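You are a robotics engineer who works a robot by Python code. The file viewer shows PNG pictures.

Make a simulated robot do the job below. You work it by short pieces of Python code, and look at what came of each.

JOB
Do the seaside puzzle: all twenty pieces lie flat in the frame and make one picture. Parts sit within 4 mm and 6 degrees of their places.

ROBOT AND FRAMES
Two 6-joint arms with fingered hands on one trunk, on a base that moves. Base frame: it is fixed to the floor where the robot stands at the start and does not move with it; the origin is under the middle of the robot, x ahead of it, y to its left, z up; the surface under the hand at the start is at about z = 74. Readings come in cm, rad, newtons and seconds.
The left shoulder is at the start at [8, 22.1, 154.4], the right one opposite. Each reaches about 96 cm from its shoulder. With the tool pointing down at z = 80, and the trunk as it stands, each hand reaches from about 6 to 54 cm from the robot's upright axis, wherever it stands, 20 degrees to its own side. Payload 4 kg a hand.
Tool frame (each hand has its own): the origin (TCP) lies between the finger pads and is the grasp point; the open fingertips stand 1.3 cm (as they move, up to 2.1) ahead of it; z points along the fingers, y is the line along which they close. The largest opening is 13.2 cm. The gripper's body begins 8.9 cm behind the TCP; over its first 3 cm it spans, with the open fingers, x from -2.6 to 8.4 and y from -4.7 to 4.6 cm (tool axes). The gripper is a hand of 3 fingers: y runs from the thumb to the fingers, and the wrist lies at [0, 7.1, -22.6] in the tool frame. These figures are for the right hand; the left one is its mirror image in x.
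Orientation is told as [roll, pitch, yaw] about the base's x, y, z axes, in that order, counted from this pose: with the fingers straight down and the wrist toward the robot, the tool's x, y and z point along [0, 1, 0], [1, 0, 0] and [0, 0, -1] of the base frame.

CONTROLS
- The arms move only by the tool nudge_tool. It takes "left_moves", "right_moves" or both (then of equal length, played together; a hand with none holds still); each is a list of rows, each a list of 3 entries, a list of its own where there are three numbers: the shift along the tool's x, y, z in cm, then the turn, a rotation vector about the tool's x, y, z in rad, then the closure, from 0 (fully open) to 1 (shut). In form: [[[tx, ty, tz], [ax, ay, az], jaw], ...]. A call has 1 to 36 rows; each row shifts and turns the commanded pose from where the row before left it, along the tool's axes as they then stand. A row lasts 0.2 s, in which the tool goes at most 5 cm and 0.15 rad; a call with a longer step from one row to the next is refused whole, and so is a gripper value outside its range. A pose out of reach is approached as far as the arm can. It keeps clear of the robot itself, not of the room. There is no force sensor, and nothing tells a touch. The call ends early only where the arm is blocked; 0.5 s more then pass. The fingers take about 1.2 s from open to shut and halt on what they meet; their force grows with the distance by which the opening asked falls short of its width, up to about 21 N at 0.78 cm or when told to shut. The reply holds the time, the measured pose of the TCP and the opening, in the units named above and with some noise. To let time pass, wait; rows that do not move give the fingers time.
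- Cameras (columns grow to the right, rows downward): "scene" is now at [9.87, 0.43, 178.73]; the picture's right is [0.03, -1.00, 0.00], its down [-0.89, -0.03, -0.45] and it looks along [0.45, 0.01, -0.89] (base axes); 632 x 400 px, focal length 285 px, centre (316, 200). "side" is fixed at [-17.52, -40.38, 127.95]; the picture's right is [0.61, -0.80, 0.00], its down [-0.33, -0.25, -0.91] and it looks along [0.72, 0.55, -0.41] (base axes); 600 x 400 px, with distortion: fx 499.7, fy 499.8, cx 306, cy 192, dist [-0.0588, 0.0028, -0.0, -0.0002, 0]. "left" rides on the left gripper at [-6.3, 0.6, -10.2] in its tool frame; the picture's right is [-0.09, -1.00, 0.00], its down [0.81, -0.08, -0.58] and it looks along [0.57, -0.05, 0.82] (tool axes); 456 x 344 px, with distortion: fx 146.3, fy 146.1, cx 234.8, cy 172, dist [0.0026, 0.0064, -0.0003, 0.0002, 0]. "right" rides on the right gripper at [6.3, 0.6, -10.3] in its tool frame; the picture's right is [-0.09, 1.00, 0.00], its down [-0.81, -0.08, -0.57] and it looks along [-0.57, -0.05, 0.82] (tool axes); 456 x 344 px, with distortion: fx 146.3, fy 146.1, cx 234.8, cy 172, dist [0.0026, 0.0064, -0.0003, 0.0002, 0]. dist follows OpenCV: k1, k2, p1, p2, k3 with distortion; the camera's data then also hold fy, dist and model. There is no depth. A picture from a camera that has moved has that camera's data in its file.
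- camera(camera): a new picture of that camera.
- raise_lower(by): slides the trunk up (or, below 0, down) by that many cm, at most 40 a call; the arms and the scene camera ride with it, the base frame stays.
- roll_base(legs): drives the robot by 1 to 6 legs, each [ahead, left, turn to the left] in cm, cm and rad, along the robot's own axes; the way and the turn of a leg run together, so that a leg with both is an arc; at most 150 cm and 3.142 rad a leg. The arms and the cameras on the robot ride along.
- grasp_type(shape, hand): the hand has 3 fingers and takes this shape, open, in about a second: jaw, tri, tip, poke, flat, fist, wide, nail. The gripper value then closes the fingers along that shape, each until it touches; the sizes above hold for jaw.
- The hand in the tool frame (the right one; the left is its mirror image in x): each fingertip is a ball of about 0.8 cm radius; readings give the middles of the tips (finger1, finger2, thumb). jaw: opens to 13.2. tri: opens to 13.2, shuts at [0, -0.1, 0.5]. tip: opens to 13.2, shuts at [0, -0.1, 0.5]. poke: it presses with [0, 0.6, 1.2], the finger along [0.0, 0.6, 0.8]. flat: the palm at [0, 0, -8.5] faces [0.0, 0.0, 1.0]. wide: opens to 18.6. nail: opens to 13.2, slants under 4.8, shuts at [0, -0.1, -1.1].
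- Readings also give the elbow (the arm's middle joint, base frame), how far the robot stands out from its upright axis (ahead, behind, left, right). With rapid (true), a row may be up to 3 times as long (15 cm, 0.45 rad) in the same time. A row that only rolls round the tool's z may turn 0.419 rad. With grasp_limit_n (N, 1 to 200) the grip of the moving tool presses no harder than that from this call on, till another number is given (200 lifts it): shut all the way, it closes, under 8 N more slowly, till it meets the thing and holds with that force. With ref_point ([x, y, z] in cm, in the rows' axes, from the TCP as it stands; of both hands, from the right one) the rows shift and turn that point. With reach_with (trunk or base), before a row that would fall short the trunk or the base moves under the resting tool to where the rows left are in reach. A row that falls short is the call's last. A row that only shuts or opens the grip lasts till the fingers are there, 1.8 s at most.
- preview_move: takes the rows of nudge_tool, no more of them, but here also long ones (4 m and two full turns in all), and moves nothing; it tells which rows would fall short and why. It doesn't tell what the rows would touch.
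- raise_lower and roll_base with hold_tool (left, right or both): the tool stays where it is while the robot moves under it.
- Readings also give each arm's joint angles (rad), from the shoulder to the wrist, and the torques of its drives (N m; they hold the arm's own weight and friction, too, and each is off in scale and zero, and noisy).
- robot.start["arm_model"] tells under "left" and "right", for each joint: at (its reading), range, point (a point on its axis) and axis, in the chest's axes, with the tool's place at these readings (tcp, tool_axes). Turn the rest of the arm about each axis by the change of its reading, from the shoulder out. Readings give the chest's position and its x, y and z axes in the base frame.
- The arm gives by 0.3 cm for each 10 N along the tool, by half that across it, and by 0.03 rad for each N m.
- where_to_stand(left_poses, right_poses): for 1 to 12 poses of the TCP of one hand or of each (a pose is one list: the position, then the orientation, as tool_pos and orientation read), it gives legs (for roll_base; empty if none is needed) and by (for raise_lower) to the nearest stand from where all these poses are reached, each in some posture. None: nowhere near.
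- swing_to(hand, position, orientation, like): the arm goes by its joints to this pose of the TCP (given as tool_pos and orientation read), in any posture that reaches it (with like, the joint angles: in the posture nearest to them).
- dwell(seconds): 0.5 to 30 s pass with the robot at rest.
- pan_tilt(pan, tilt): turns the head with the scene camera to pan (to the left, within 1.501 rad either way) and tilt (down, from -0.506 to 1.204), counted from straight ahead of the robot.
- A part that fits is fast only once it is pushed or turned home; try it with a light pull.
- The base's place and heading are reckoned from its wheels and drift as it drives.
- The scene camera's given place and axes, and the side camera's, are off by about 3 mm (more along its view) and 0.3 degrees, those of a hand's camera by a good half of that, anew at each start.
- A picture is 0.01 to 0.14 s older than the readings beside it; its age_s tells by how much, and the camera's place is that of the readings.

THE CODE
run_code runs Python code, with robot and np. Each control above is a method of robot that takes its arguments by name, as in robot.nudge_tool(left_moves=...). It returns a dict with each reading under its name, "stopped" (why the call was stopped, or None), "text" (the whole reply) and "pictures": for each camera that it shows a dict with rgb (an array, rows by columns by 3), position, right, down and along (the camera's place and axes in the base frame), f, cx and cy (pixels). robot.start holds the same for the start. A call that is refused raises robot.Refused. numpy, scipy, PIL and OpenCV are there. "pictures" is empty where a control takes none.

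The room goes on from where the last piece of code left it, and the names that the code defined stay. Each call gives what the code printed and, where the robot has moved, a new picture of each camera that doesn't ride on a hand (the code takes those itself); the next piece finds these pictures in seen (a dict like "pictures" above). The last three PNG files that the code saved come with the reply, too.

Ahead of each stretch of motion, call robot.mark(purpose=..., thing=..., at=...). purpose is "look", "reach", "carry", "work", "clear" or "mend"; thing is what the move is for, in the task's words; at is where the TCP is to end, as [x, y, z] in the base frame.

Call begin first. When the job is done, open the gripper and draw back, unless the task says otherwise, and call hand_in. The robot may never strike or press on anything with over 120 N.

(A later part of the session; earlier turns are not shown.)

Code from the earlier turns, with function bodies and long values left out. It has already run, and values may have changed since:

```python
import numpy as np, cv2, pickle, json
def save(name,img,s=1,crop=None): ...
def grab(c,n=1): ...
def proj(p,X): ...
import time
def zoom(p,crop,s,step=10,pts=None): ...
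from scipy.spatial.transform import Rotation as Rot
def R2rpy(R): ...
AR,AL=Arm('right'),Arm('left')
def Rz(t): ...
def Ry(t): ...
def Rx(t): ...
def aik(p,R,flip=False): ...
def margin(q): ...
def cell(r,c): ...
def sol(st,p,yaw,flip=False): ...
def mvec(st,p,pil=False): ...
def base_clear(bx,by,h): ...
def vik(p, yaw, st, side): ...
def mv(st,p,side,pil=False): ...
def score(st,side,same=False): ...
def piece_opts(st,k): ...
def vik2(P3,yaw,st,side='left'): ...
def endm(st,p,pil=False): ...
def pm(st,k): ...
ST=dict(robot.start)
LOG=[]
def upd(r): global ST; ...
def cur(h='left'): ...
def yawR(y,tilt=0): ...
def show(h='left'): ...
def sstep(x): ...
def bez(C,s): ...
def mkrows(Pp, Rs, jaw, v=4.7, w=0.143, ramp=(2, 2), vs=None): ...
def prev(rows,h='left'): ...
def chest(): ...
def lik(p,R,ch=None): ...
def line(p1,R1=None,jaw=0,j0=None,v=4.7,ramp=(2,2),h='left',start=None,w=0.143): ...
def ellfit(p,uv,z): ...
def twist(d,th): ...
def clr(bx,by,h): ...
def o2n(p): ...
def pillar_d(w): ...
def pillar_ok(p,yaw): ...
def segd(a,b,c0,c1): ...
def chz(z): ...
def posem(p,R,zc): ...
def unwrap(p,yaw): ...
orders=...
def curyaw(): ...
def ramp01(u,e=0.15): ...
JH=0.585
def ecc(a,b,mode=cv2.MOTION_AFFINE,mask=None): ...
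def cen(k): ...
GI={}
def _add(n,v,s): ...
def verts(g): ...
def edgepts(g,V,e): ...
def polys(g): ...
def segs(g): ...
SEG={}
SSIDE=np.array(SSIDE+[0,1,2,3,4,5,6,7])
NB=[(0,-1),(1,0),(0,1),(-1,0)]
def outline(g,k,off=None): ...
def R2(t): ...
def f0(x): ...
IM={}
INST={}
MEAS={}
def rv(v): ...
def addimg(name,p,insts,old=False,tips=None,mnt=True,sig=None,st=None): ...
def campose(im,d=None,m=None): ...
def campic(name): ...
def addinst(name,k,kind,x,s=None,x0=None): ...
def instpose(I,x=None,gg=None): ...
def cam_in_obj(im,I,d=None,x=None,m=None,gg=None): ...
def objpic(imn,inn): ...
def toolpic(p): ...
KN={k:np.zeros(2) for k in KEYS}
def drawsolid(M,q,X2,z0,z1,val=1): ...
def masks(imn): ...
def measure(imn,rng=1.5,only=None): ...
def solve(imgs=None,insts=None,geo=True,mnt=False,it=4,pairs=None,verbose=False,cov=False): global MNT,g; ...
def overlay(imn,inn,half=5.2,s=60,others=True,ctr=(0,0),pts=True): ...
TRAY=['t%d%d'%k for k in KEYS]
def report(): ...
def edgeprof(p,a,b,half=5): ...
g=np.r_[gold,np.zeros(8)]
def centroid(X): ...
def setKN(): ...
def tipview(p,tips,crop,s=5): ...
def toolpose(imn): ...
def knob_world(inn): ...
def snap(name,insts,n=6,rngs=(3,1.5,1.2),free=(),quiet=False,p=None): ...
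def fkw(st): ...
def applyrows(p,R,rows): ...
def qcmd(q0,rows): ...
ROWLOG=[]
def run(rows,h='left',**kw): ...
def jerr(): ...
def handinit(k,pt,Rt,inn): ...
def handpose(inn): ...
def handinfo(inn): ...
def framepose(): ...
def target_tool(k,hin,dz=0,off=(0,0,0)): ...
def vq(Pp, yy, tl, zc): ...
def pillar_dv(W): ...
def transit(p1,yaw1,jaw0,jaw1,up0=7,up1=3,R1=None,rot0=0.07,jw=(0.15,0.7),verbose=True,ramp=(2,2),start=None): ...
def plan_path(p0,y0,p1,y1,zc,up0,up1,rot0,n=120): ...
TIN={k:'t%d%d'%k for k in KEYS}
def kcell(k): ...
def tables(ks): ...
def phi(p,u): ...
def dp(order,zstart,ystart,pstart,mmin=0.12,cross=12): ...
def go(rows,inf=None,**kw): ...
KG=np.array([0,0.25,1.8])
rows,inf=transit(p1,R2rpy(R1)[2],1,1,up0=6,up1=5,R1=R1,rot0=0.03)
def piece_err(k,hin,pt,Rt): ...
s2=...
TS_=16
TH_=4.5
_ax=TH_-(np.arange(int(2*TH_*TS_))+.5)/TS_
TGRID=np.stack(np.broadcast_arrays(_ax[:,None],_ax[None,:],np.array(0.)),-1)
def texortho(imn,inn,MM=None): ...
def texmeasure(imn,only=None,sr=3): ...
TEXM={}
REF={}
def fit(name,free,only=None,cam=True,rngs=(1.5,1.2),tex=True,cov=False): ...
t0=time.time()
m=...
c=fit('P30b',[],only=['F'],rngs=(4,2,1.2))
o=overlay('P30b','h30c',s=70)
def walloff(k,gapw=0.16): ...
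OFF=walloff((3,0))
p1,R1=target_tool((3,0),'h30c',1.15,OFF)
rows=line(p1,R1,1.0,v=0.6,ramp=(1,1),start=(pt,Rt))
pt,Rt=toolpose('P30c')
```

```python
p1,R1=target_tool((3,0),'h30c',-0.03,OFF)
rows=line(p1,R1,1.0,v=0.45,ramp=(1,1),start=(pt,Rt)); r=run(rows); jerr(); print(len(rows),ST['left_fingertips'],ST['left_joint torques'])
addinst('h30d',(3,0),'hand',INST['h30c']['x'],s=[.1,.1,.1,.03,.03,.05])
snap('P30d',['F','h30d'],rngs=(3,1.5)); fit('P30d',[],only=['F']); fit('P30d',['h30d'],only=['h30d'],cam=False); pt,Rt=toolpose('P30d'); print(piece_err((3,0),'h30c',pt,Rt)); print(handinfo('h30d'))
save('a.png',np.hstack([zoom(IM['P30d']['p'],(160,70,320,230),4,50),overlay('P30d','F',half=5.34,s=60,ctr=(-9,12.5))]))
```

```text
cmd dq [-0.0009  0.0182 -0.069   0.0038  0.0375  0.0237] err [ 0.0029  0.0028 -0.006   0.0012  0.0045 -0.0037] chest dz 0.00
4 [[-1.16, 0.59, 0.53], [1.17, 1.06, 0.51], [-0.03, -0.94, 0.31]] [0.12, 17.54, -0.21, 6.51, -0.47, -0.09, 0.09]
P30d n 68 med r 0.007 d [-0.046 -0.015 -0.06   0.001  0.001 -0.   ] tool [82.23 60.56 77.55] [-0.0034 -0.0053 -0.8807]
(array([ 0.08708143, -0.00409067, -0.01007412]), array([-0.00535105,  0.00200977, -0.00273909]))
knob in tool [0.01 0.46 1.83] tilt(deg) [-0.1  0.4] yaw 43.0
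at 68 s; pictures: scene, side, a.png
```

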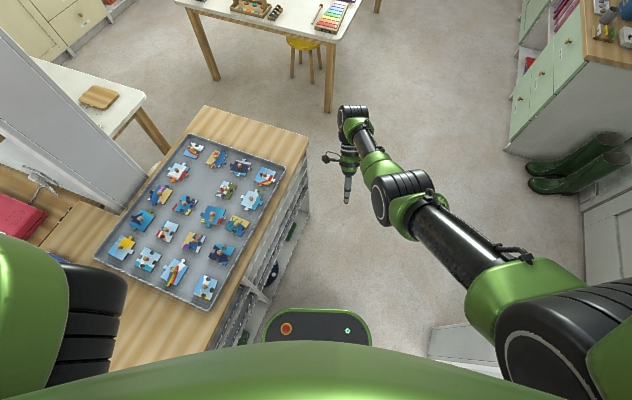

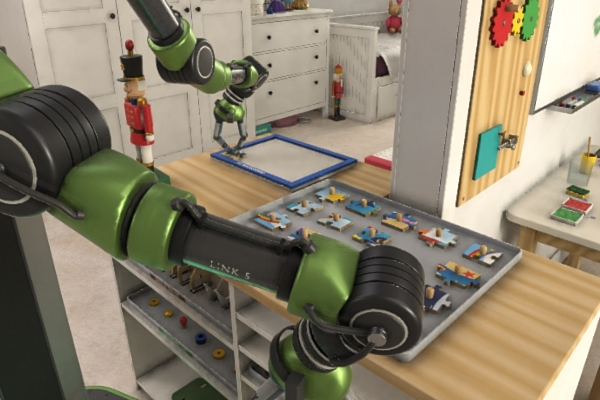

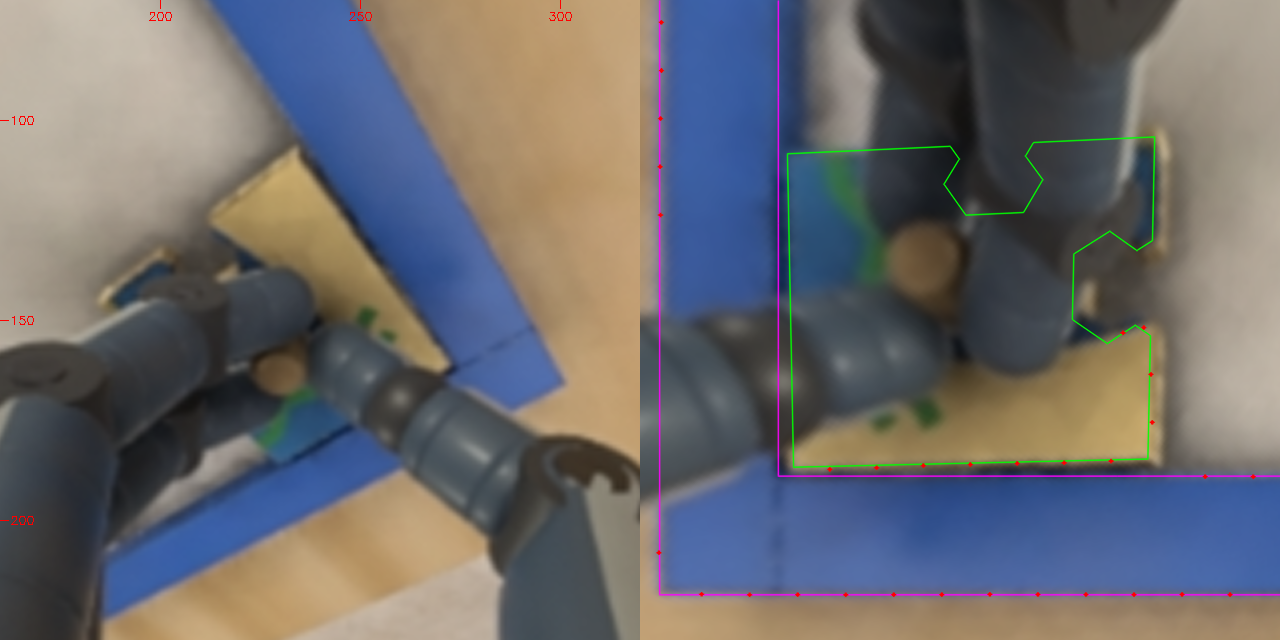

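```python
print(piece_err((3,0),'h30d',pt,Rt))
e,a=piece_err((3,0),'h30d',pt,Rt); RF,tF=framepose()
dp_=RF@np.array([OFF[0]-e[0],OFF[1]-e[1],-0.02]); Rn=Rz(-a[2])@Rt; kc=pt+Rt@handpose('h30d')[1]; pn=kc+Rz(-a[2])@(pt-kc)+dp_
rows=line(pn,Rn,1.0,ramp=(1,1),start=(pt,Rt),w=0.012); print(rows)
JR=0.66
r=run(rows); jerr()
robot.mark(purpose='clear',thing='bottom-left corner piece',at=[float(pt[0]),float(pt[1]),82])
r=run([[[0,0,0],[0,0,0],JR]]); show(); print(ST['left_fingertips'])
def addbed(k,name,off=(0,0,0),s=(.3,.3,.01,.002,.002,.05)):
    RF,tF=framepose(); t=tF+RF@np.r_[cen(k)+np.array(off[:2]),0]; addinst(name,k,'bed',[t[0],t[1],0,0,0,INST['F']['x'][5]+off[2]],s=s)
def bedoff(name):
    I=INST[name]; RF,tF=framepose(); return np.r_[(RF.T@(np.r_[I['x'][:2],0]-tF))[:2]-cen(I['k']),np.degrees(I['x'][5]-INST['F']['x'][5])]
addbed((3,0),'b30',OFF); BED={(3,0):'b30'}
snap('R30',['F','b30'],rngs=(3,1.5),free=['b30']); c=fit('R30',['b30']); print(bedoff('b30').round(3),c['b30'].round(3))
save('a.png',np.hstack([zoom(IM['R30']['p'],(160,70,320,230),4,50),overlay('R30','b30',half=5.34,s=60)]))
```

```text
(array([ 0.10194854, -0.01264157,  0.00808951]), array([-0.00261698,  0.00501551,  0.0227572 ]))
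[[[0.0013, -0.0172, 0.0049], [2e-05, -3e-05, 0.00569], 1.0], [[0.0023, -0.0345, 0.0098], [4e-05, -6e-05, 0.01138], 1.0], [[0.001, -0.0173, 0.0049], [2e-05, -3e-05, 0.00569], 1.0]]
   cmd dq [-0.     -0.0071  0.0115 -0.0063  0.0097 -0.021 ] err [-0.002   0.0001 -0.0005  0.0013 -0.0027  0.001 ] chest dz 0.00
t 70.2 left [82.28, 60.55, 77.53] [-0.006, -0.005, -0.898] open 4.49 q [1.653, 0.578, 0.0, 0.845, -0.63, -1.707, -1.166] chest [8.67, 43.65, 138.29]
[[-1.16, 3.12, 0.58], [1.21, 2.95, 0.54], [0.0, -3.03, 0.35]]
R30 n 73 med r 0.007 d [-0.021  0.008  0.034  0.    -0.    -0.   ] tool [82.19 60.63 77.47] [-0.0031 -0.0041 -0.8992]
[-0.01   0.136  0.163] [0.016 0.022 0.01  0.002 0.002 0.006]
at 70 s; pictures: scene, side, a.png
```

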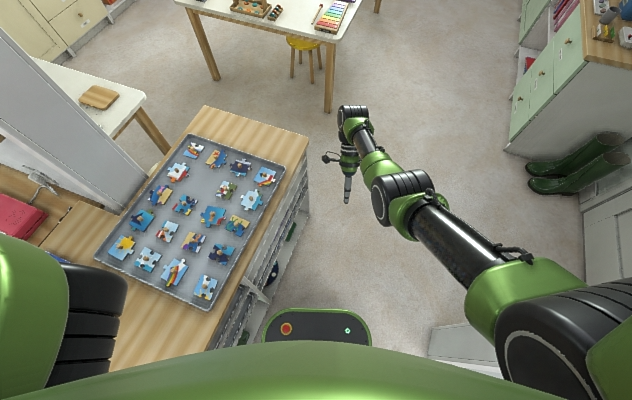

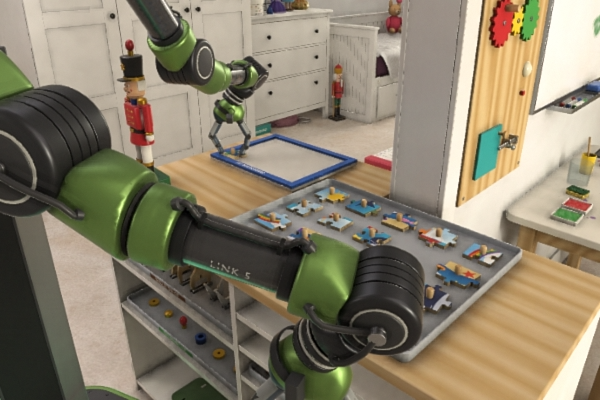

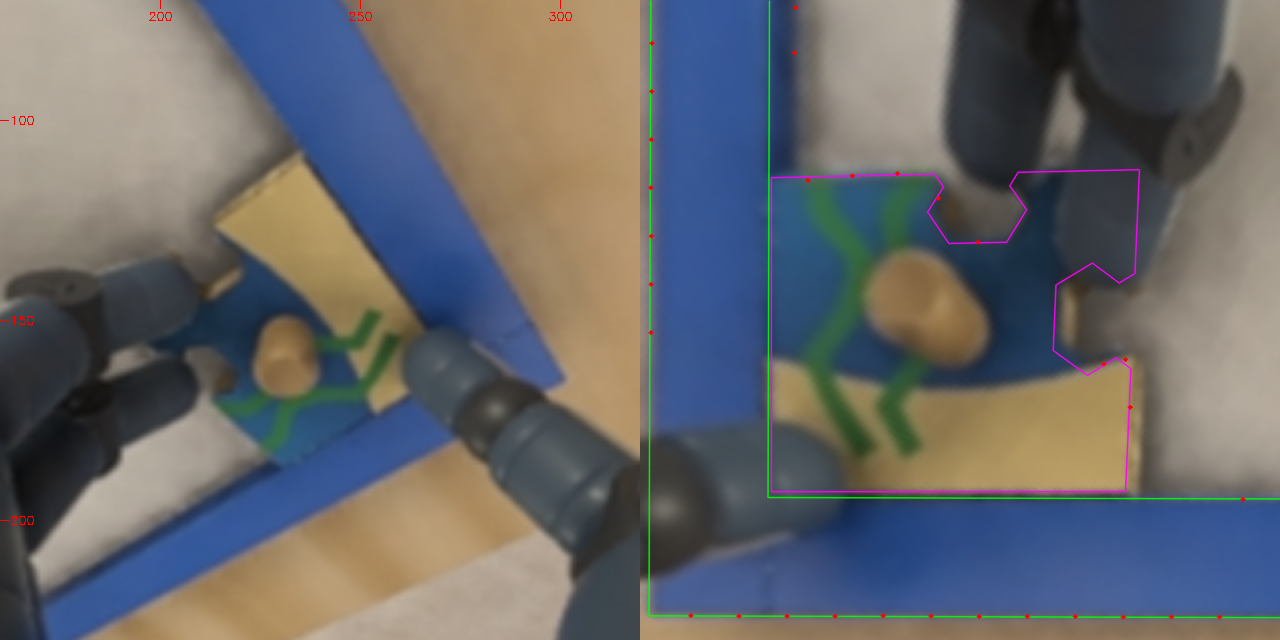

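```python
src3=r'''
def gsolve(verbose=False):
    prs=[k for k in MEAS if INST[k[1]]['kind'] in('tray','frame')]
    old={b:bedoff(b) for b in BED.values()}
    solve(geo=True,mnt=True,pairs=set(prs),it=2,verbose=verbose); setKN()
    return old
def regauge():
    # after the geometry changed, refit the laid pieces on their latest pictures
    for imn,ins in BEDLOG[-3:]:
        ins=[n for n in ins if n in BED.values()]
        if ins: fit(imn,ins,rngs=(1.2,))
def sidepts(k):
    P,Q=segs(g); out=[]
    for si in SEG[k]:
        A,B=P[si],Q[si]; e=(B-A)/np.linalg.norm(B-A); n=np.array([e[1],-e[0]])
        for X in (A,B): out.append((X,n,SSIDE[si]))
    return np.array([o[0] for o in out]),np.array([o[1] for o in out]),np.array([o[2] for o in out])
def clearance(k,u):
    X,N,S=sidepts(k); perp=lambda X:np.c_[-X[:,1],X[:,0]]; c=np.zeros(len(X)); real=np.zeros(len(X),bool)
    for s in range(4):
        m=S==s; nb=(k[0]+NB[s][0],k[1]+NB[s][1])
        if nb not in KN: c[m]=g[2]/2+((g[GI['FW']]-g[0]) if s%2==0 else (g[GI['FH']]-g[1]))/2; real[m]=True
        elif nb in BED:
            o=bedoff(BED[nb]); c[m]=g[2]+(N[m]*(o[:2]+np.radians(o[2])*perp(X[m]+cen(k)-cen(nb)))).sum(1); real[m]=True
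        else: c[m]=g[2]
    A=np.c_[N,(N*perp(X)).sum(1)]
    return c-A@u,real,A,S
def bestoff(k,bias=np.zeros(2)):
    from scipy.optimize import minimize
    c0,real,A,S=clearance(k,np.zeros(3)); w=np.where(real,1,0.3)/np.bincount(S)[S]
    sh=np.where(real,0,A[:,:2]@bias)
    f=lambda u:np.log((w*np.exp(-(c0-sh-A@(u*[1,1,.3]))/0.04)).sum())
    u=minimize(f,np.zeros(3),method='Nelder-Mead',options=dict(initial_simplex=np.r_[np.zeros((1,3)),np.eye(3)*0.05],xatol=1e-3,fatol=1e-4)).x*[1,1,.3]
    return u,(c0-A@u)[real].min()
def minclear(k,hin,pt,Rt):
    e,a=piece_err(k,hin,pt,Rt); c,real,A,S=clearance(k,np.array([e[0]+0.4*a[1]*-1,e[1]+0.4*a[0],a[2]])); return c[real].min(),e,a
def pick(k,yaw,lim=5):
    nm='%d%d'%k; tin=TIN[k]; kw=knob_world(tin)
    robot.mark(purpose='reach',thing=NAMES[k]+' piece in the tray',at=[round(float(kw[0]),1),round(float(kw[1]),1),77.0])
    rows,inf=transit([kw[0],kw[1],81.4],np.radians(yaw),JR,JH,up0=7,up1=4,jw=(0.3,0.8)); go(rows,inf)
    return pick2(k,lim)
def pick2(k,lim=5,tag=''):
    nm='%d%d'%k+tag; tin=TIN[k]
    snap('G'+nm+'a',TRAY,rngs=(5,3,1.5,1.2),quiet=True); gsolve(); measure('G'+nm+'a',1.2); gsolve(); REF[k]=('G'+nm+'a',tin)
    pt,Rt=toolpose('G'+nm+'a'); kw=knob_world(tin); print('hover: knob in tool',(Rt.T@(kw-pt)).round(2),'n',len(MEAS[('G'+nm+'a',tin)]['r']),'med r %.3f'%np.median(np.abs(MEAS[('G'+nm+'a',tin)]['r'])),'d',IM['G'+nm+'a']['d'].round(3))
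    R1=yawR(R2rpy(Rt)[2]); run(line(kw-R1@KG,R1,0.76,JH,v=1.3,ramp=(1,2),start=(pt,Rt)))
    for tr in range(3):
        pt,Rt=snap('G'+nm+'b%d'%tr,TRAY,quiet=True,n=4); kt=Rt.T@(kw-pt); print('at knob',kt.round(2),'tilt',R2rpy(Rt)[:2].round(3))
        if -0.1<kt[2]-KG[2]<0.16 and abs(kt[0]-KG[0])<0.25 and abs(kt[1]-KG[1])<0.4: break
        run([[((kt-KG)/2).tolist(),[0,0,0],0.76]]*2)
    else: raise RuntimeError('not centred')
    run([[[0,0,0],[0,0,0],0.83],[[0,0,0],[0,0,0],1.0]],grasp_limit_n=lim); T=np.array(ST['left_fingertips']); print('grip',ST['left_opening'],T.tolist())
    rest=[t for t in TRAY if t!=tin]; hn='h'+nm
    addinst(hn,k,'hand',handinit(k,pt,Rt,tin),s=[1,1,.04,.01,.01,1])
    snap('G'+nm+'c',rest+[hn],rngs=(4,2.5,1.5),free=[hn],quiet=True); pt,Rt=toolpose('G'+nm+'c'); INST[hn]['x0'][2:5]=handinit(k,pt,Rt,tin)[2:5]
    c=fit('G'+nm+'c',[hn],only=[hn],cam=False); print('held:',handinfo(hn),c[hn].round(3))
    assert 0.05<ST['left_opening']<0.8,'odd grip'
    TRAY.remove(tin); HELD.update(k=k,hin=hn,nm=nm,n=0,grasp='G'+nm+'c')
    return hn
def vislist():
    return ['F']+list(BED.values())
def look(loose=0.03,sxy=0.04,syaw=0.03,stilt=0.01,rngs=(2,1.2),sz=0.03):
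    k=HELD['k']; HELD['n']+=1; name='P%s_%d'%(HELD['nm'],HELD['n']); hn='h%s_%d'%(HELD['nm'],HELD['n'])
    addinst(hn,k,'hand',INST[HELD['hin']]['x'],s=[sxy,sxy,sz,stilt,stilt,syaw]); HELD['hin']=hn
    addimg(name,grab('left',6),vislist()+[hn],tips=ST['left_fingertips'],st=dict(ST)); HELD['img']=name
    c=fit(name,[hn],only=[hn],cam=False,rngs=(2,1.2))
    locate(name,loose,rngs)
    pt,Rt=toolpose(name); mc,e,a=minclear(k,hn,pt,Rt)
    print(name,handinfo(hn),'sd',c[hn][[0,1,5]].round(3),'| off',e.round(2),'deg',np.degrees(a).round(1),'clear %.2f'%mc,'camsd',LASTC[name][:3].round(2))
    return pt,Rt,mc,e,a
def locate(name,loose=0.03,rngs=(2,1.2),loose_of={}):
    bl=[n for n in IM[name]['insts'] if INST[n]['kind']=='bed']
    for n in bl:
        l=loose_of.get(n,loose); INST[n]['x0']=INST[n]['x'].copy(); INST[n]['s']=np.array([l,l,.005,.001,.001,l/4])
    fit(name,[],only=['F']+bl,rngs=(4,),tex=False) if rngs[0]>1.5 else None
    c=fit(name,bl,only=['F']+bl,rngs=rngs); LASTC[name]=c[name]
    return c
def carry():
    k=HELD['k']; p1,R1=target_tool(k,HELD['hin'],2.9,bestoff(k)[0])
    robot.mark(purpose='carry',thing=NAMES[k]+' piece to its place in the frame',at=(p1-[0,0,2.9]).round(1).tolist())
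    rows,inf=transit(p1,R2rpy(R1)[2],1,1,up0=7.5,up1=5,R1=R1,ramp=(3,2)); go(rows,inf); print('tips',ST['left_fingertips'])
    assert ST['left_opening']>0.05,'piece lost'
    return look()
def aim(dz,v=0.6):
    k=HELD['k']; pt,Rt=toolpose(HELD['img']); RF,_=framepose(); u,mc=bestoff(k,(RF.T@Rt@RELSH)[:2]); HELD['u']=u
    p1,R1=target_tool(k,HELD['hin'],dz,u); print('aim',u[:2].round(2),'%.1f deg'%np.degrees(u[2]),'room %.2f'%mc,'dz',dz)
    run(line(p1,R1,1.0,v=v,ramp=(1,1),start=(pt,Rt),w=0.03))
def release():
    k=HELD['k']; pt,Rt=toolpose(HELD['img']); e,a=piece_err(k,HELD['hin'],pt,Rt)
    robot.mark(purpose='clear',thing=NAMES[k]+' piece',at=[round(float(pt[0]),1),round(float(pt[1]),1),83.0])
    run([[[0,0,0],[0,0,0],JR]]); bn='b%d%d'%k; addbed(k,bn,[e[0],e[1],a[2]]); before={n:bedoff(n) for n in BED.values()}; BED[k]=bn; name='R'+HELD['nm']
    addimg(name,grab('left',6),vislist(),tips=ST['left_fingertips'],st=dict(ST))
    lo={BED[nb]:0.08 for nb in [(k[0]+d[0],k[1]+d[1]) for d in NB] if nb in BED}; lo[bn]=0.25
    c=locate(name,0.025,(3,1.5,1.2),lo); BEDLOG.append((name,list(BED.values()))); o=bedoff(bn); RF,_=framepose()
    print('laid',k,o.round(2),'sd',c[bn][[0,1,5]].round(3),'release shift (tool)',(Rt.T@RF@np.r_[o[:2]-e[:2],0])[:2].round(2),'moved:',{n:(bedoff(n)-b).round(2).tolist() for n,b in before.items() if np.abs((bedoff(n)-b)*[1,1,.06]).max()>0.04})
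    HELD['img']=name; return name
def view(name=None,k=None,fn='a.png'):
    name=name or HELD['img']; k=k or HELD['k']
    save(fn,np.hstack([zoom(IM[name]['p'],(150,60,325,235),3,0),overlay(name,'F',half=7.5,s=35,ctr=cen(k))]))
'''
open('job.py','w').write(src3); exec(src3)
NAMES={(0,0):'sun corner',(0,1):'sun rays and cloud',(0,2):'rainbow and cloud',(0,3):'rainbow top',(0,4):'lighthouse top corner',(1,0):'boat stern',(1,1):'sailboat',(1,2):'seagull',(1,3):'sky and shore',(1,4):'lighthouse foot',(2,0):'orange fish',(2,1):'whale head',(2,2):'whale body',(2,3):'whale rear',(2,4):'whale tail',(3,0):'left seaweed corner',(3,1):'starfish',(3,2):'sea floor middle',(3,3):'pink fish',(3,4):'right seaweed corner'}
HELD={}; BEDLOG=[('R30',['b30'])]; LASTC={}; KG=np.array([-0.08,0.35,1.8]); RELSH=np.array([0,-0.08,0])
t0=time.time(); gsolve(True); regauge(); print(time.time()-t0); report(); print(bedoff('b30'),bestoff((3,1)))
p,Rc=cur(); ORDER=orders['F']
def plan(show=4):
    rest=[k for k in ORDER if k not in BED]; p,Rc=cur(); b=dp(rest,ST['chest position'][2],curyaw(),p[:2],mmin=0.13)
    for t in b[4][:show]: print('  ',t)
    return b[4]
PL=plan()
```

```text
n 3221 median |z| 0.40 last step 0.0261
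1.0546050071716309
{'W': 30.87, 'H': 23.126, 'gap': 0.142, 'w0': 0.682, 'w1': 0.486, 'h1': 0.302, 'w2': 0.768, 'h2': 0.722, 'w3': 0.46, 'h3': 1.198, 'FW': 31.084, 'FH': 23.203, 'rim': 1.976, 'hr': 0.801, 'zt': 75.216, 'zf': 75.718, 'zp': 0.0, 'be0': 0.002, 'be1': 0.277, 'be2': 0.242, 'be3': 0.033, 'be4': -0.252, 'be5': -0.095, 'be6': -0.036, 'be7': 0.144}
mount [-0.0551 -0.061  -0.3077 -0.0024 -0.0012  0.0008]
[-0.00819968  0.1319282   0.09292996] (array([0.03141806, 0.05176182, 0.00144227]), np.float64(0.06927200793381502))
   ((3, 1), 100, 138, -79, 138, 0.27, 0.34)
   ((3, 2), 50, 138, -133, 138, 0.23, 0.43)
   ((3, 3), -150, 138, -152, 138, 0.43, 0.43)
   ((3, 4), -180, 138, 93, 138, 0.36, 0.34)
at 70 s; pictures: none, as the robot has not moved
```

```python
hn=pick((3,1),100,lim=5)
save('a.png',np.hstack([overlay('G31a',TIN[(3,1)],s=50),overlay('G31c',hn,s=50,others=False)]))
```

```text
transit: 28 rows, yaw -51->100, tilt 0.70 lead 0.00 bulge 0, margin 0.08, jump 0.21, pillar 8.0, z 81.5..87.6
hover: knob in tool [-0.15 -0.07  6.24] n 37 med r 0.017 d [ 0.038  0.038  0.037  0.     0.001 -0.   ]
at knob [-0.01  0.3   1.84] tilt [ 0.001 -0.002]
grip 0.23 [[-1.21, 0.77, 0.57], [1.17, 0.91, 0.49], [-0.06, -1.15, 0.36]]
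held: knob in tool [-0.08  0.33  1.79] tilt(deg) [-0.1  0.4] yaw 70.8 [0.014 0.018 0.031 0.01  0.009 0.006]
at 80 s; pictures: scene, side, a.png
```

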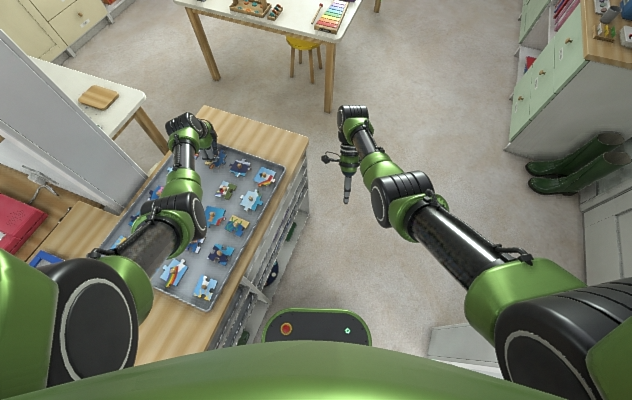

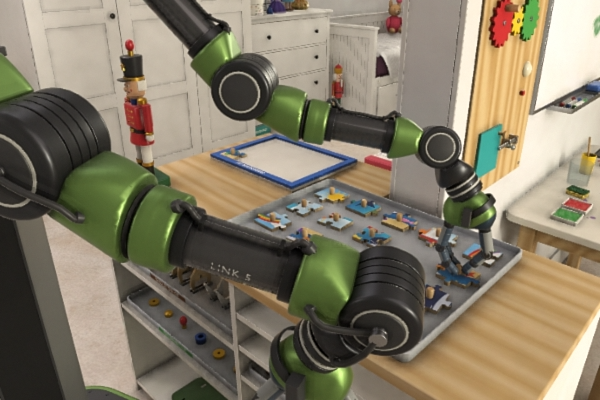

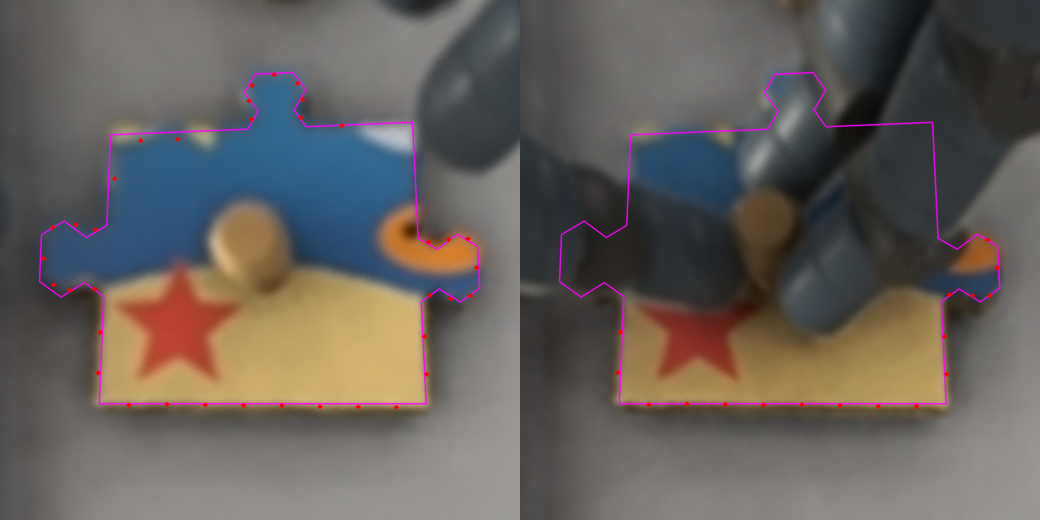

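```python
pt,Rt,mc,e,a=carry(); view(fn='a.png')
if abs(np.degrees(a[:2])).max()<2.5 and np.abs(e[:2]).max()<0.8:
    aim(1.15); pt,Rt,mc,e,a=look(sxy=0.02,syaw=0.012); view(fn='b.png')
```

```text
transit: 30 rows, yaw 100->-79, tilt 0.72 lead 0.00 bulge 0, margin 0.09, jump 0.22, pillar 7.5, z 81.2..87.6
tips [[-1.21, 0.77, 0.57], [1.17, 0.91, 0.49], [-0.03, -0.97, 0.45]]
P31_1 knob in tool [-0.1   0.39  1.79] tilt(deg) [-0.1  0.4] yaw 73.4 sd [0.015 0.018 0.007] | off [-0.27  0.11  2.9 ] deg [0.3 0.3 3. ] clear -0.34 camsd [0.02 0.04 0.02]
aim [0.03 0.01] 0.1 deg room 0.05 dz 1.15
P31_2 knob in tool [-0.1   0.39  1.79] tilt(deg) [-0.1  0.6] yaw 73.5 sd [0.012 0.014 0.006] | off [0.15 0.08 1.28] deg [ 0.2 -0.1  0.2] clear 0.01 camsd [0.02 0.04 0.02]
at 88 s; pictures: scene, side, a.png, b.png
```

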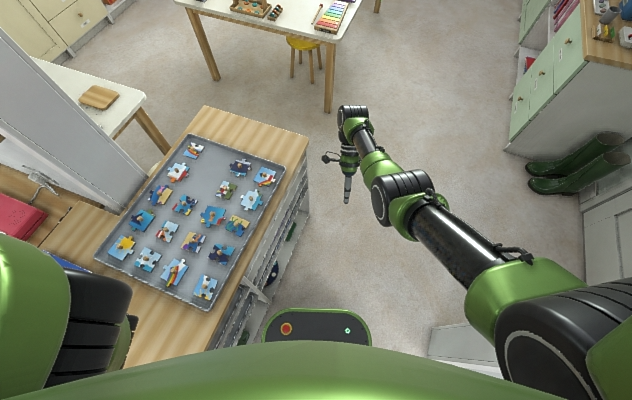

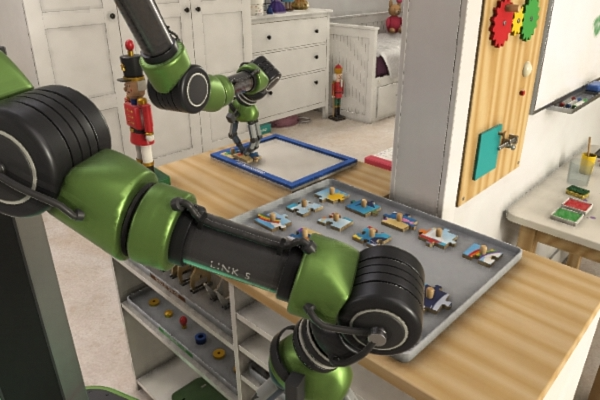

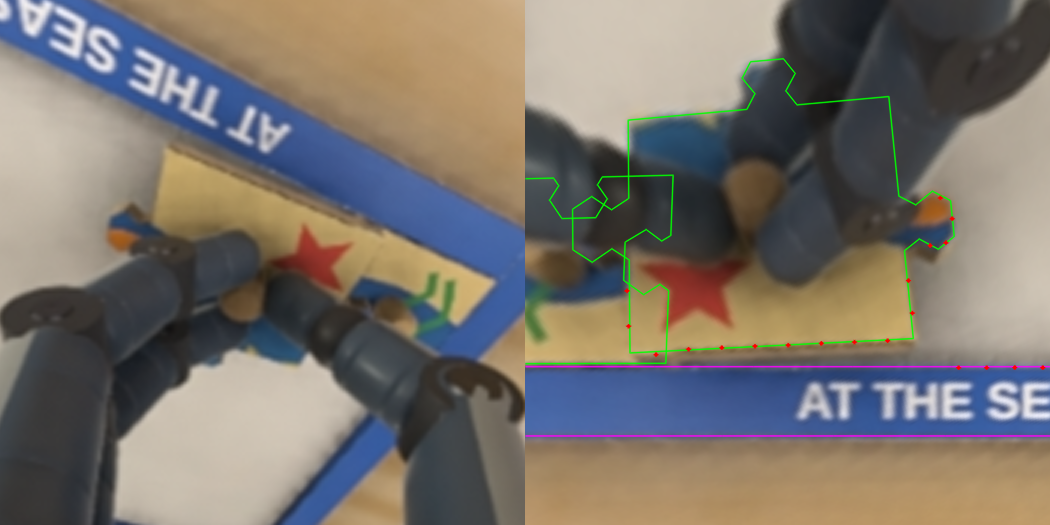

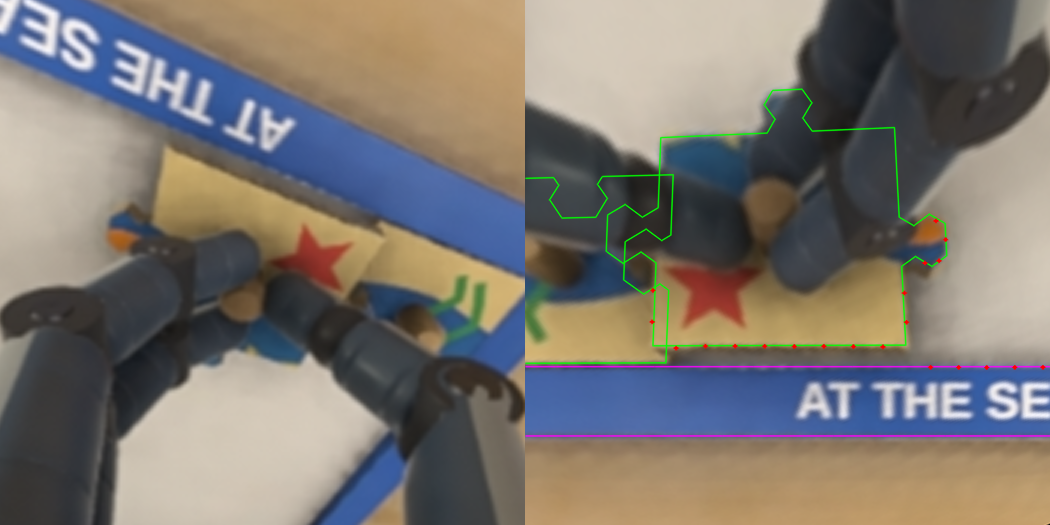

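```python
def chain(t0=0):
    byt={}
    for n,im in IM.items():
        if im['st'] is not None: byt[im['st']['t']]=n
    L=[x for x in ROWLOG if x[0]['t']>=t0]; st=L[0][0]; q=np.array(st['left_joint angles']); x,R,_,_=AL.fk(q)
    n0=byt.get(st['t']); cp,cR=chest(); pc,Rc=toolpose(n0) if n0 else fkw(st)
    for b,rows,a in L:
        q0=q.copy()
        for i in range(0,len(rows),3):
            x,R=applyrows(x,R,rows[i:i+3]); q=AL.ik(x,R,q,lim=False)[0]
        pc,Rc=applyrows(pc,Rc,rows); n=byt.get(a['t']); s=''
        if n: pv,Rv=toolpose(n); s='%-6s vis-cmd %s %s'%(n,(pv-pc).round(2),(Rot.from_matrix(Rv@Rc.T).as_rotvec()*1000).round(0))
        print('t %.1f n%2d'%(a['t'],len(rows)),'dq',((q-q0)[AL.J]*1000).round().astype(int),'read-cmd',((np.array(a['left_joint angles'])-q)[AL.J]*1000).round().astype(int),s)
chain()
```

```text
t 43.7 n 4 dq [ -1   4 -69  -9  68  20] read-cmd [-1  0  4  1  0 -1] G30c   vis-cmd [0.01 0.05 0.08] [-1. -1. -0.]
t 44.9 n 1 dq [0 0 0 0 0 0] read-cmd [-1 -2  6  1 -2 -1] G30d   vis-cmd [-0.04  0.04  0.1 ] [-2. -1.  0.]
t 50.2 n24 dq [1297  220 -122 -464 -977 1451] read-cmd [-1 -3  5  4  3 -5] P30a   vis-cmd [-0.11  0.05 -0.02] [-2. -0. -9.]
t 55.2 n23 dq [-1300  -204   224   391   825 -1337] read-cmd [ 0 -7 10  4  0 -2] G30e   vis-cmd [-0.12  0.05  0.05] [-4.  0. -1.]
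t 56.8 n 5 dq [ -10    5 -127  -33  116   56] read-cmd [ 1 -3  6  5 -1 -1] G30f   vis-cmd [-0.07 -0.01  0.09] [-4.  3.  1.]
t 59.0 n 2 dq [0 0 0 0 0 0] read-cmd [ 1 -3  7  5 -3 -1] G30g   vis-cmd [-0.07 -0.01  0.1 ] [-4.  2.  0.]
t 60.2 n 3 dq [  0  -5  51  10 -44 -18] read-cmd [ 1 -3  6  4 -1 -1] G30h   vis-cmd [-0.06  0.02  0.08] [-5.  2. -0.]
t 65.5 n24 dq [1330  232 -306 -325 -824 1437] read-cmd [-7 -1  2 -2  1 -3] P30b   vis-cmd [-0.02  0.    0.01] [ 5. -0. -8.]
t 66.7 n 4 dq [  2  16 -76   7  37  40] read-cmd [-6 -4 11  0 -1  2] P30c   vis-cmd [-0.04  0.05  0.08] [ 7. -7. -4.]
t 67.8 n 4 dq [ -1  18 -70   4  38  24] read-cmd [-3 -2  5  1  3 -2] P30d   vis-cmd [0.01 0.04 0.1 ] [ 2. -4. -6.]
t 68.8 n 3 dq [  0  -7  12  -6  10 -21] read-cmd [-5 -2  5  2  0 -1] 
t 70.2 n 1 dq [0 0 0 0 0 0] read-cmd [-3 -2  5  2  0  1] R30    vis-cmd [0.01 0.05 0.04] [ 3. -3. -2.]
t 76.4 n28 dq [-1355   -41   186   887   802  3908] read-cmd [-4 -7 14 -5 -3  2] G31a   vis-cmd [-0.22  0.04  0.09] [-3. -2. -4.]
t 77.9 n 5 dq [  -2   56 -227   40  162  -59] read-cmd [-3 -9 21 -3 -8  0] G31b0  vis-cmd [-0.15  0.09  0.13] [-1. -0. -3.]
t 79.8 n 2 dq [0 0 0 0 0 0] read-cmd [-3 -9 20 -3 -6  0] G31c   vis-cmd [-0.14  0.06  0.11] [-2. -1. -3.]
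t 86.4 n30 dq [ 1238  -223   462  -989  -897 -4264] read-cmd [-5 -2  1  0 -1  2] P31_1  vis-cmd [-0.04 -0.1   0.03] [ 2.  1. -1.]
t 87.6 n 4 dq [ -1  -1 -49   7  72  -3] read-cmd [-5  3 -1 -1  0  2] P31_2  vis-cmd [ 0.08 -0.04  0.16] [ 2. -1. -1.]
at 88 s; pictures: none, as the robot has not moved
```

```python
def insert(zend=-0.04):
    k=HELD['k']; pt,Rt=toolpose(HELD['img']); RF,_=framepose(); u,mc=bestoff(k,(RF.T@Rt@RELSH)[:2]); HELD['u']=u
    e,a=piece_err(k,HELD['hin'],pt,Rt); z1=min(e[2]-0.05,1.0)
    pa,R1=target_tool(k,HELD['hin'],z1,u); pb,_=target_tool(k,HELD['hin'],zend,u)
    d=Rt.T@(pa-pt); w=Rot.from_matrix(Rt.T@R1).as_rotvec(); lat=np.array([d[0],d[1],0]); dn=R1.T@(pb-pa)
    rows=[[(lat*0.7+[0,0,d[2]*0.35]).tolist(),(w*0.7).tolist(),1.0],[(lat*0.3+[0,0,d[2]*0.65]).tolist(),(w*0.3).tolist(),1.0]]+[[(dn*f).tolist(),[0,0,0],1.0] for f in (0.27,0.33,0.27,0.13)]
    h0=INST[HELD['hin']]['x'].copy(); run(rows)
    pt,Rt,mc,e,a=look(loose=0.04,sxy=0.06,syaw=0.03,stilt=0.04,sz=0.1); dh=INST[HELD['hin']]['x']-h0
    print('in-hand change',dh[:3].round(2),np.degrees(dh[3:]).round(1),'tips',ST['left_fingertips'],'torques',ST['left_joint torques'][1:4:2])
    return e,a,dh
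e,a,dh=insert(); view()
```

```text
P31_3 knob in tool [-0.1   0.42  1.75] tilt(deg) [-0.5  0.2] yaw 74.3 sd [0.018 0.029 0.011] | off [ 0.02 -0.02  0.12] deg [-0.3  0.1  0.9] clear 0.01 camsd [0.02 0.06 0.02]
in-hand change [ 0.02 -0.    0.04] [-0.3 -0.4  0.8] tips [[-1.24, 0.78, 0.51], [1.17, 0.91, 0.49], [-0.03, -0.97, 0.45]] torques [13.42, 5.67]
at 89 s; pictures: scene, side, a.png
```

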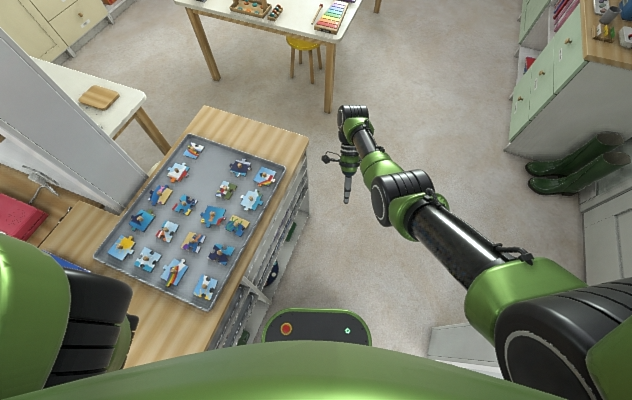

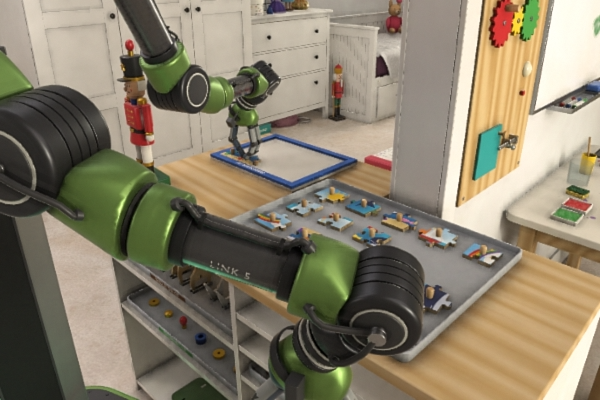

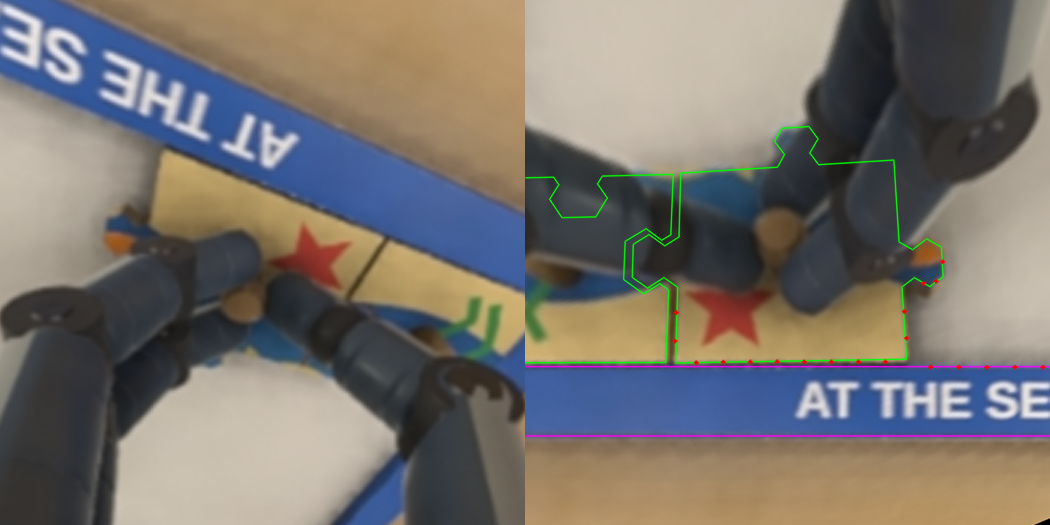

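```python
print([l['left_joint torques'][1:4:2] for l in LOG[-3:]])
release(); view(); gsolve(); regauge(); report(); print({k:bedoff(b).round(2) for k,b in BED.items()}); PL=plan()
```

```text
[[14.46, 7.5], [14.23, 7.07], [13.42, 5.67]]
laid (3, 1) [0.02 0.17 0.88] sd [0.017 0.029 0.005] release shift (tool) [ 0.05 -0.18] moved: {}
{'W': 30.907, 'H': 23.164, 'gap': 0.141, 'w0': 0.682, 'w1': 0.488, 'h1': 0.302, 'w2': 0.769, 'h2': 0.722, 'w3': 0.465, 'h3': 1.197, 'FW': 31.086, 'FH': 23.287, 'rim': 1.968, 'hr': 0.809, 'zt': 75.193, 'zf': 75.665, 'zp': 0.0, 'be0': -0.014, 'be1': 0.289, 'be2': 0.267, 'be3': 0.035, 'be4': -0.285, 'be5': -0.094, 'be6': 0.145, 'be7': 0.379}
mount [-0.0963 -0.0492 -0.3034 -0.0026 -0.0015  0.0015]
{(3, 0): array([-0.01,  0.11, -0.06]), (3, 1): array([-0.02,  0.17,  0.9 ])}
   ((3, 2), 50, 138, -133, 138, 0.23, 0.43)
   ((3, 3), -155, 138, -157, 138, 0.48, 0.32)
   ((3, 4), -180, 138, 93, 138, 0.36, 0.34)
   ((2, 0), 70, 138, -119, 138, 0.61, 0.25)
at 90 s; pictures: scene, side, a.png
```

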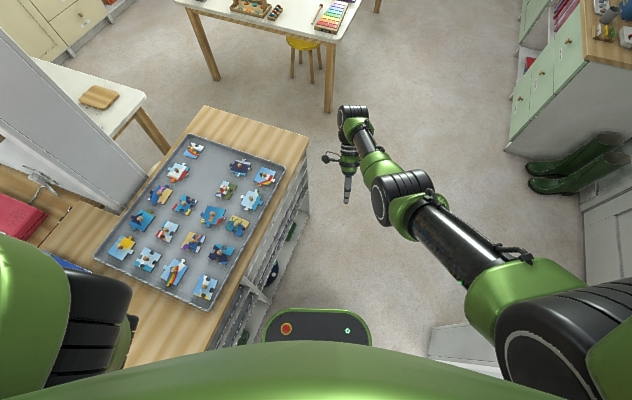

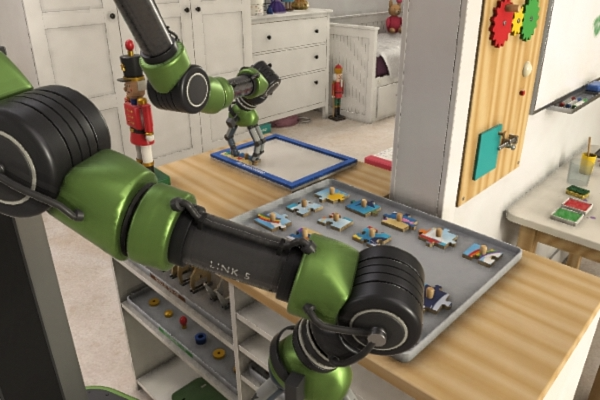

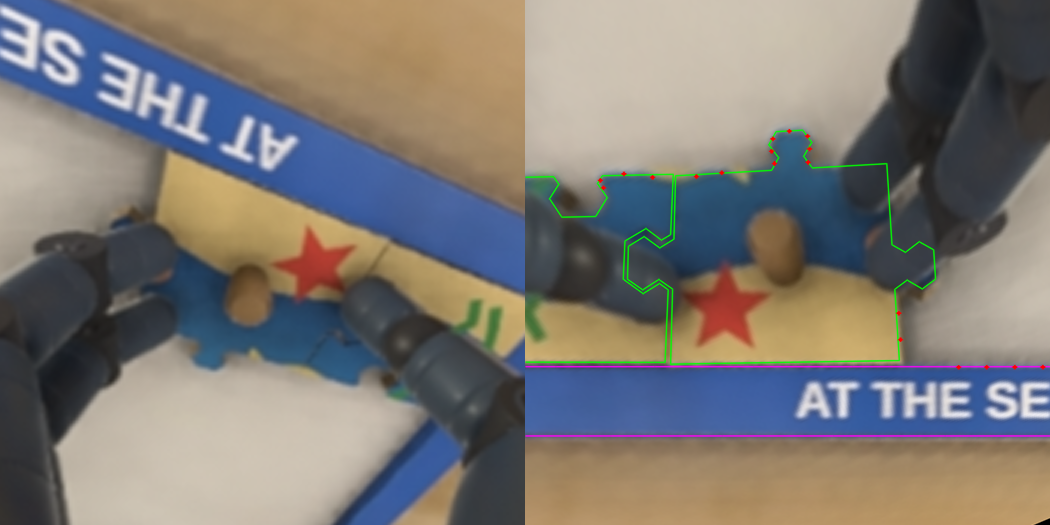

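```python
s3_=open('job.py').read().replace("run([[[0,0,0],[0,0,0],JR]]); bn=","run([[[0,0,0],[0,0,0],1.0],[[0,0,0],[0,0,0],1.0],[[0,0,0],[0,0,0],JR]],grasp_limit_n=RELN); bn=")
open('job.py','w').write(s3_); exec(s3_); RELN=1.0
def fetch(k,yaw,lim=5):
    hn=pick(k,yaw,lim); pt,Rt,mc,e,a=carry()
    assert abs(np.degrees(a[:2])).max()<2.5 and np.abs(e[:2]).max()<0.9 and abs(np.degrees(a[2]))<8,'odd pose'
    aim(1.2); return look(sxy=0.02,syaw=0.012)
pt,Rt,mc,e,a=fetch((3,2),50)
nm=HELD['nm']; save('a.png',np.hstack([overlay('G%sa'%nm,TIN[HELD['k']],s=40),overlay(HELD['img'],HELD['hin'],s=40,others=False),overlay(HELD['img'],'F',half=8,s=26,ctr=cen(HELD['k']))]))
```

```text
transit: 25 rows, yaw -82->50, tilt 0.70 lead 0.00 bulge 0, margin 0.08, jump 0.19, pillar 18.9, z 82.0..87.6
hover: knob in tool [-0.39 -0.01  6.44] n 37 med r 0.012 d [-0.111  0.018 -0.021  0.002  0.    -0.001]
at knob [0.04 0.33 1.76] tilt [-0.004  0.005]
grip 0.48 [[-1.18, 1.12, 0.5], [1.26, 0.88, 0.47], [-0.02, -0.98, 0.44]]
held: knob in tool [-0.18  0.44  1.76] tilt(deg) [ 0.3 -0.2] yaw 122.0 [0.03  0.021 0.039 0.01  0.01  0.013]
transit: 30 rows, yaw 50->-131, tilt 0.72 lead 0.00 bulge 0, margin 0.08, jump 0.21, pillar 18.9, z 81.7..87.5
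tips [[-1.18, 1.12, 0.5], [1.26, 0.88, 0.47], [-0.02, -0.86, 0.4]]
P32_1 knob in tool [-0.21  0.46  1.77] tilt(deg) [ 0.4 -0.2] yaw 123.5 sd [0.031 0.026 0.017] | off [0.08 0.09 3.06] deg [0.3 0.1 0.9] clear 0.09 camsd [0.02 0.03 0.01]
aim [0.01 0.03] -0.6 deg room 0.05 dz 1.2
P32_2 knob in tool [-0.22  0.46  1.77] tilt(deg) [ 0.4 -0.2] yaw 123.6 sd [0.019 0.017 0.01 ] | off [0.05 0.01 1.23] deg [-0.1 -0.1  0. ] clear 0.06 camsd [0.02 0.03 0.01]
at 108 s; pictures: scene, side, a.png
```

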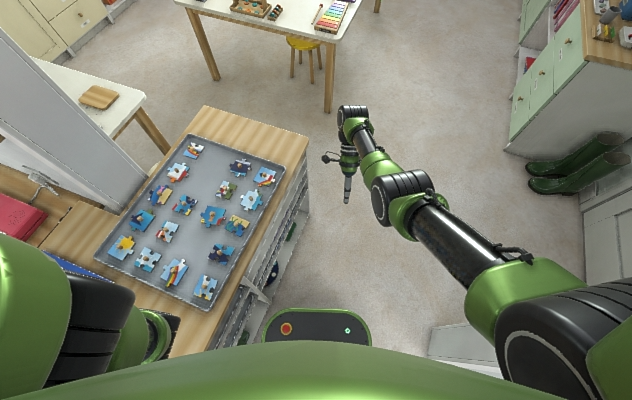

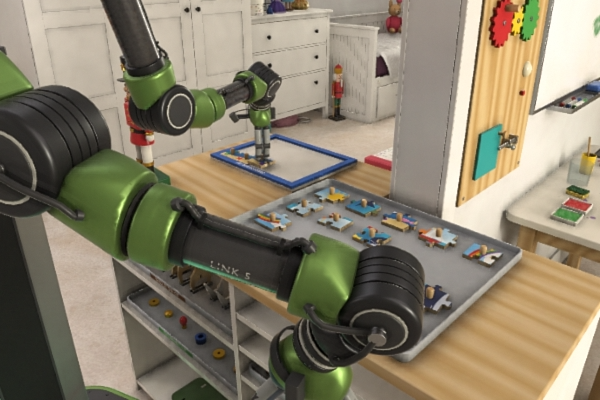

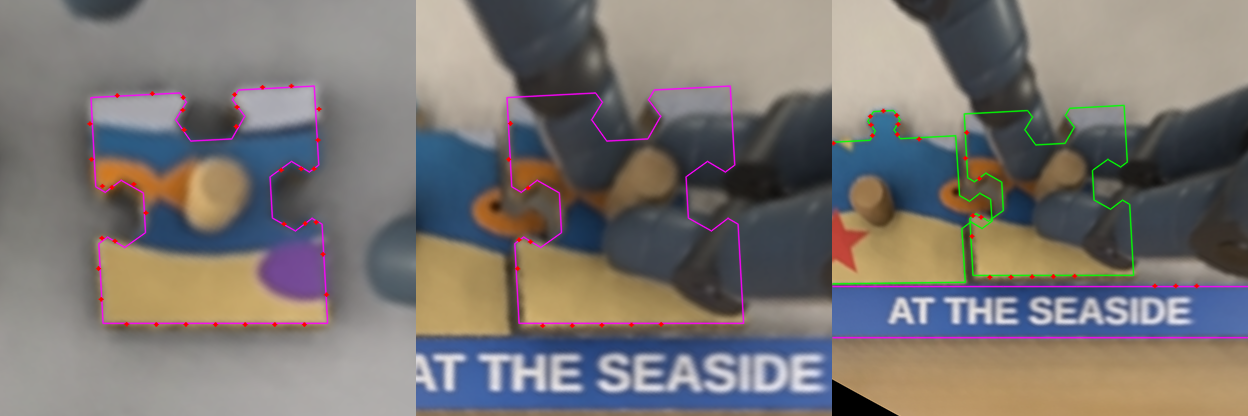

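```python
def seat():
    e,a,dh=insert(0.03)
    if e[2]<0.24 and np.abs(np.degrees(dh[3:5])).max()<2.0 and abs(dh[2])<0.12:
        release(); gsolve(); regauge(); return True
    print('NOT SEATED'); return False
ok=seat(); view(); print({k:bedoff(b).round(2).tolist() for k,b in BED.items()}); report(); PL=plan()
```

```text
P32_3 knob in tool [-0.2   0.46  1.76] tilt(deg) [ 0.5 -0.2] yaw 123.8 sd [0.047 0.042 0.022] | off [-0.02  0.05  0.09] deg [-0.1 -0.1 -0.6] clear 0.07 camsd [0.02 0.04 0.02]
in-hand change [0.01 0.01 0.01] [0.  0.  0.3] tips [[-1.18, 1.12, 0.5], [1.29, 0.75, 0.53], [-0.02, -0.86, 0.4]] torques [10.88, 6.8]
laid (3, 2) [ 0.03 -0.01  0.24] sd [0.029 0.032 0.005] release shift (tool) [0.08 0.02] moved: {'b31': [-0.0, -0.1, -0.08]}
{(3, 0): [-0.05, 0.08, -0.28], (3, 1): [-0.02, -0.0, 0.26], (3, 2): [0.01, -0.01, 0.12]}
{'W': 30.906, 'H': 23.159, 'gap': 0.132, 'w0': 0.682, 'w1': 0.483, 'h1': 0.303, 'w2': 0.765, 'h2': 0.723, 'w3': 0.467, 'h3': 1.197, 'FW': 31.184, 'FH': 23.358, 'rim': 1.941, 'hr': 0.799, 'zt': 75.168, 'zf': 75.634, 'zp': 0.0, 'be0': -0.054, 'be1': 0.326, 'be2': 0.267, 'be3': 0.017, 'be4': -0.309, 'be5': -0.054, 'be6': 0.208, 'be7': 0.313}
mount [-0.0691 -0.0035 -0.26   -0.0026 -0.0025  0.0023]
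   ((3, 3), -155, 138, -157, 138, 0.48, 0.32)
   ((3, 4), -185, 138, 88, 138, 0.42, 0.29)
   ((2, 0), 75, 138, -114, 138, 0.66, 0.26)
   ((2, 1), -140, 138, -137, 138, 0.25, 0.33)
at 111 s; pictures: scene, side, a.png
```

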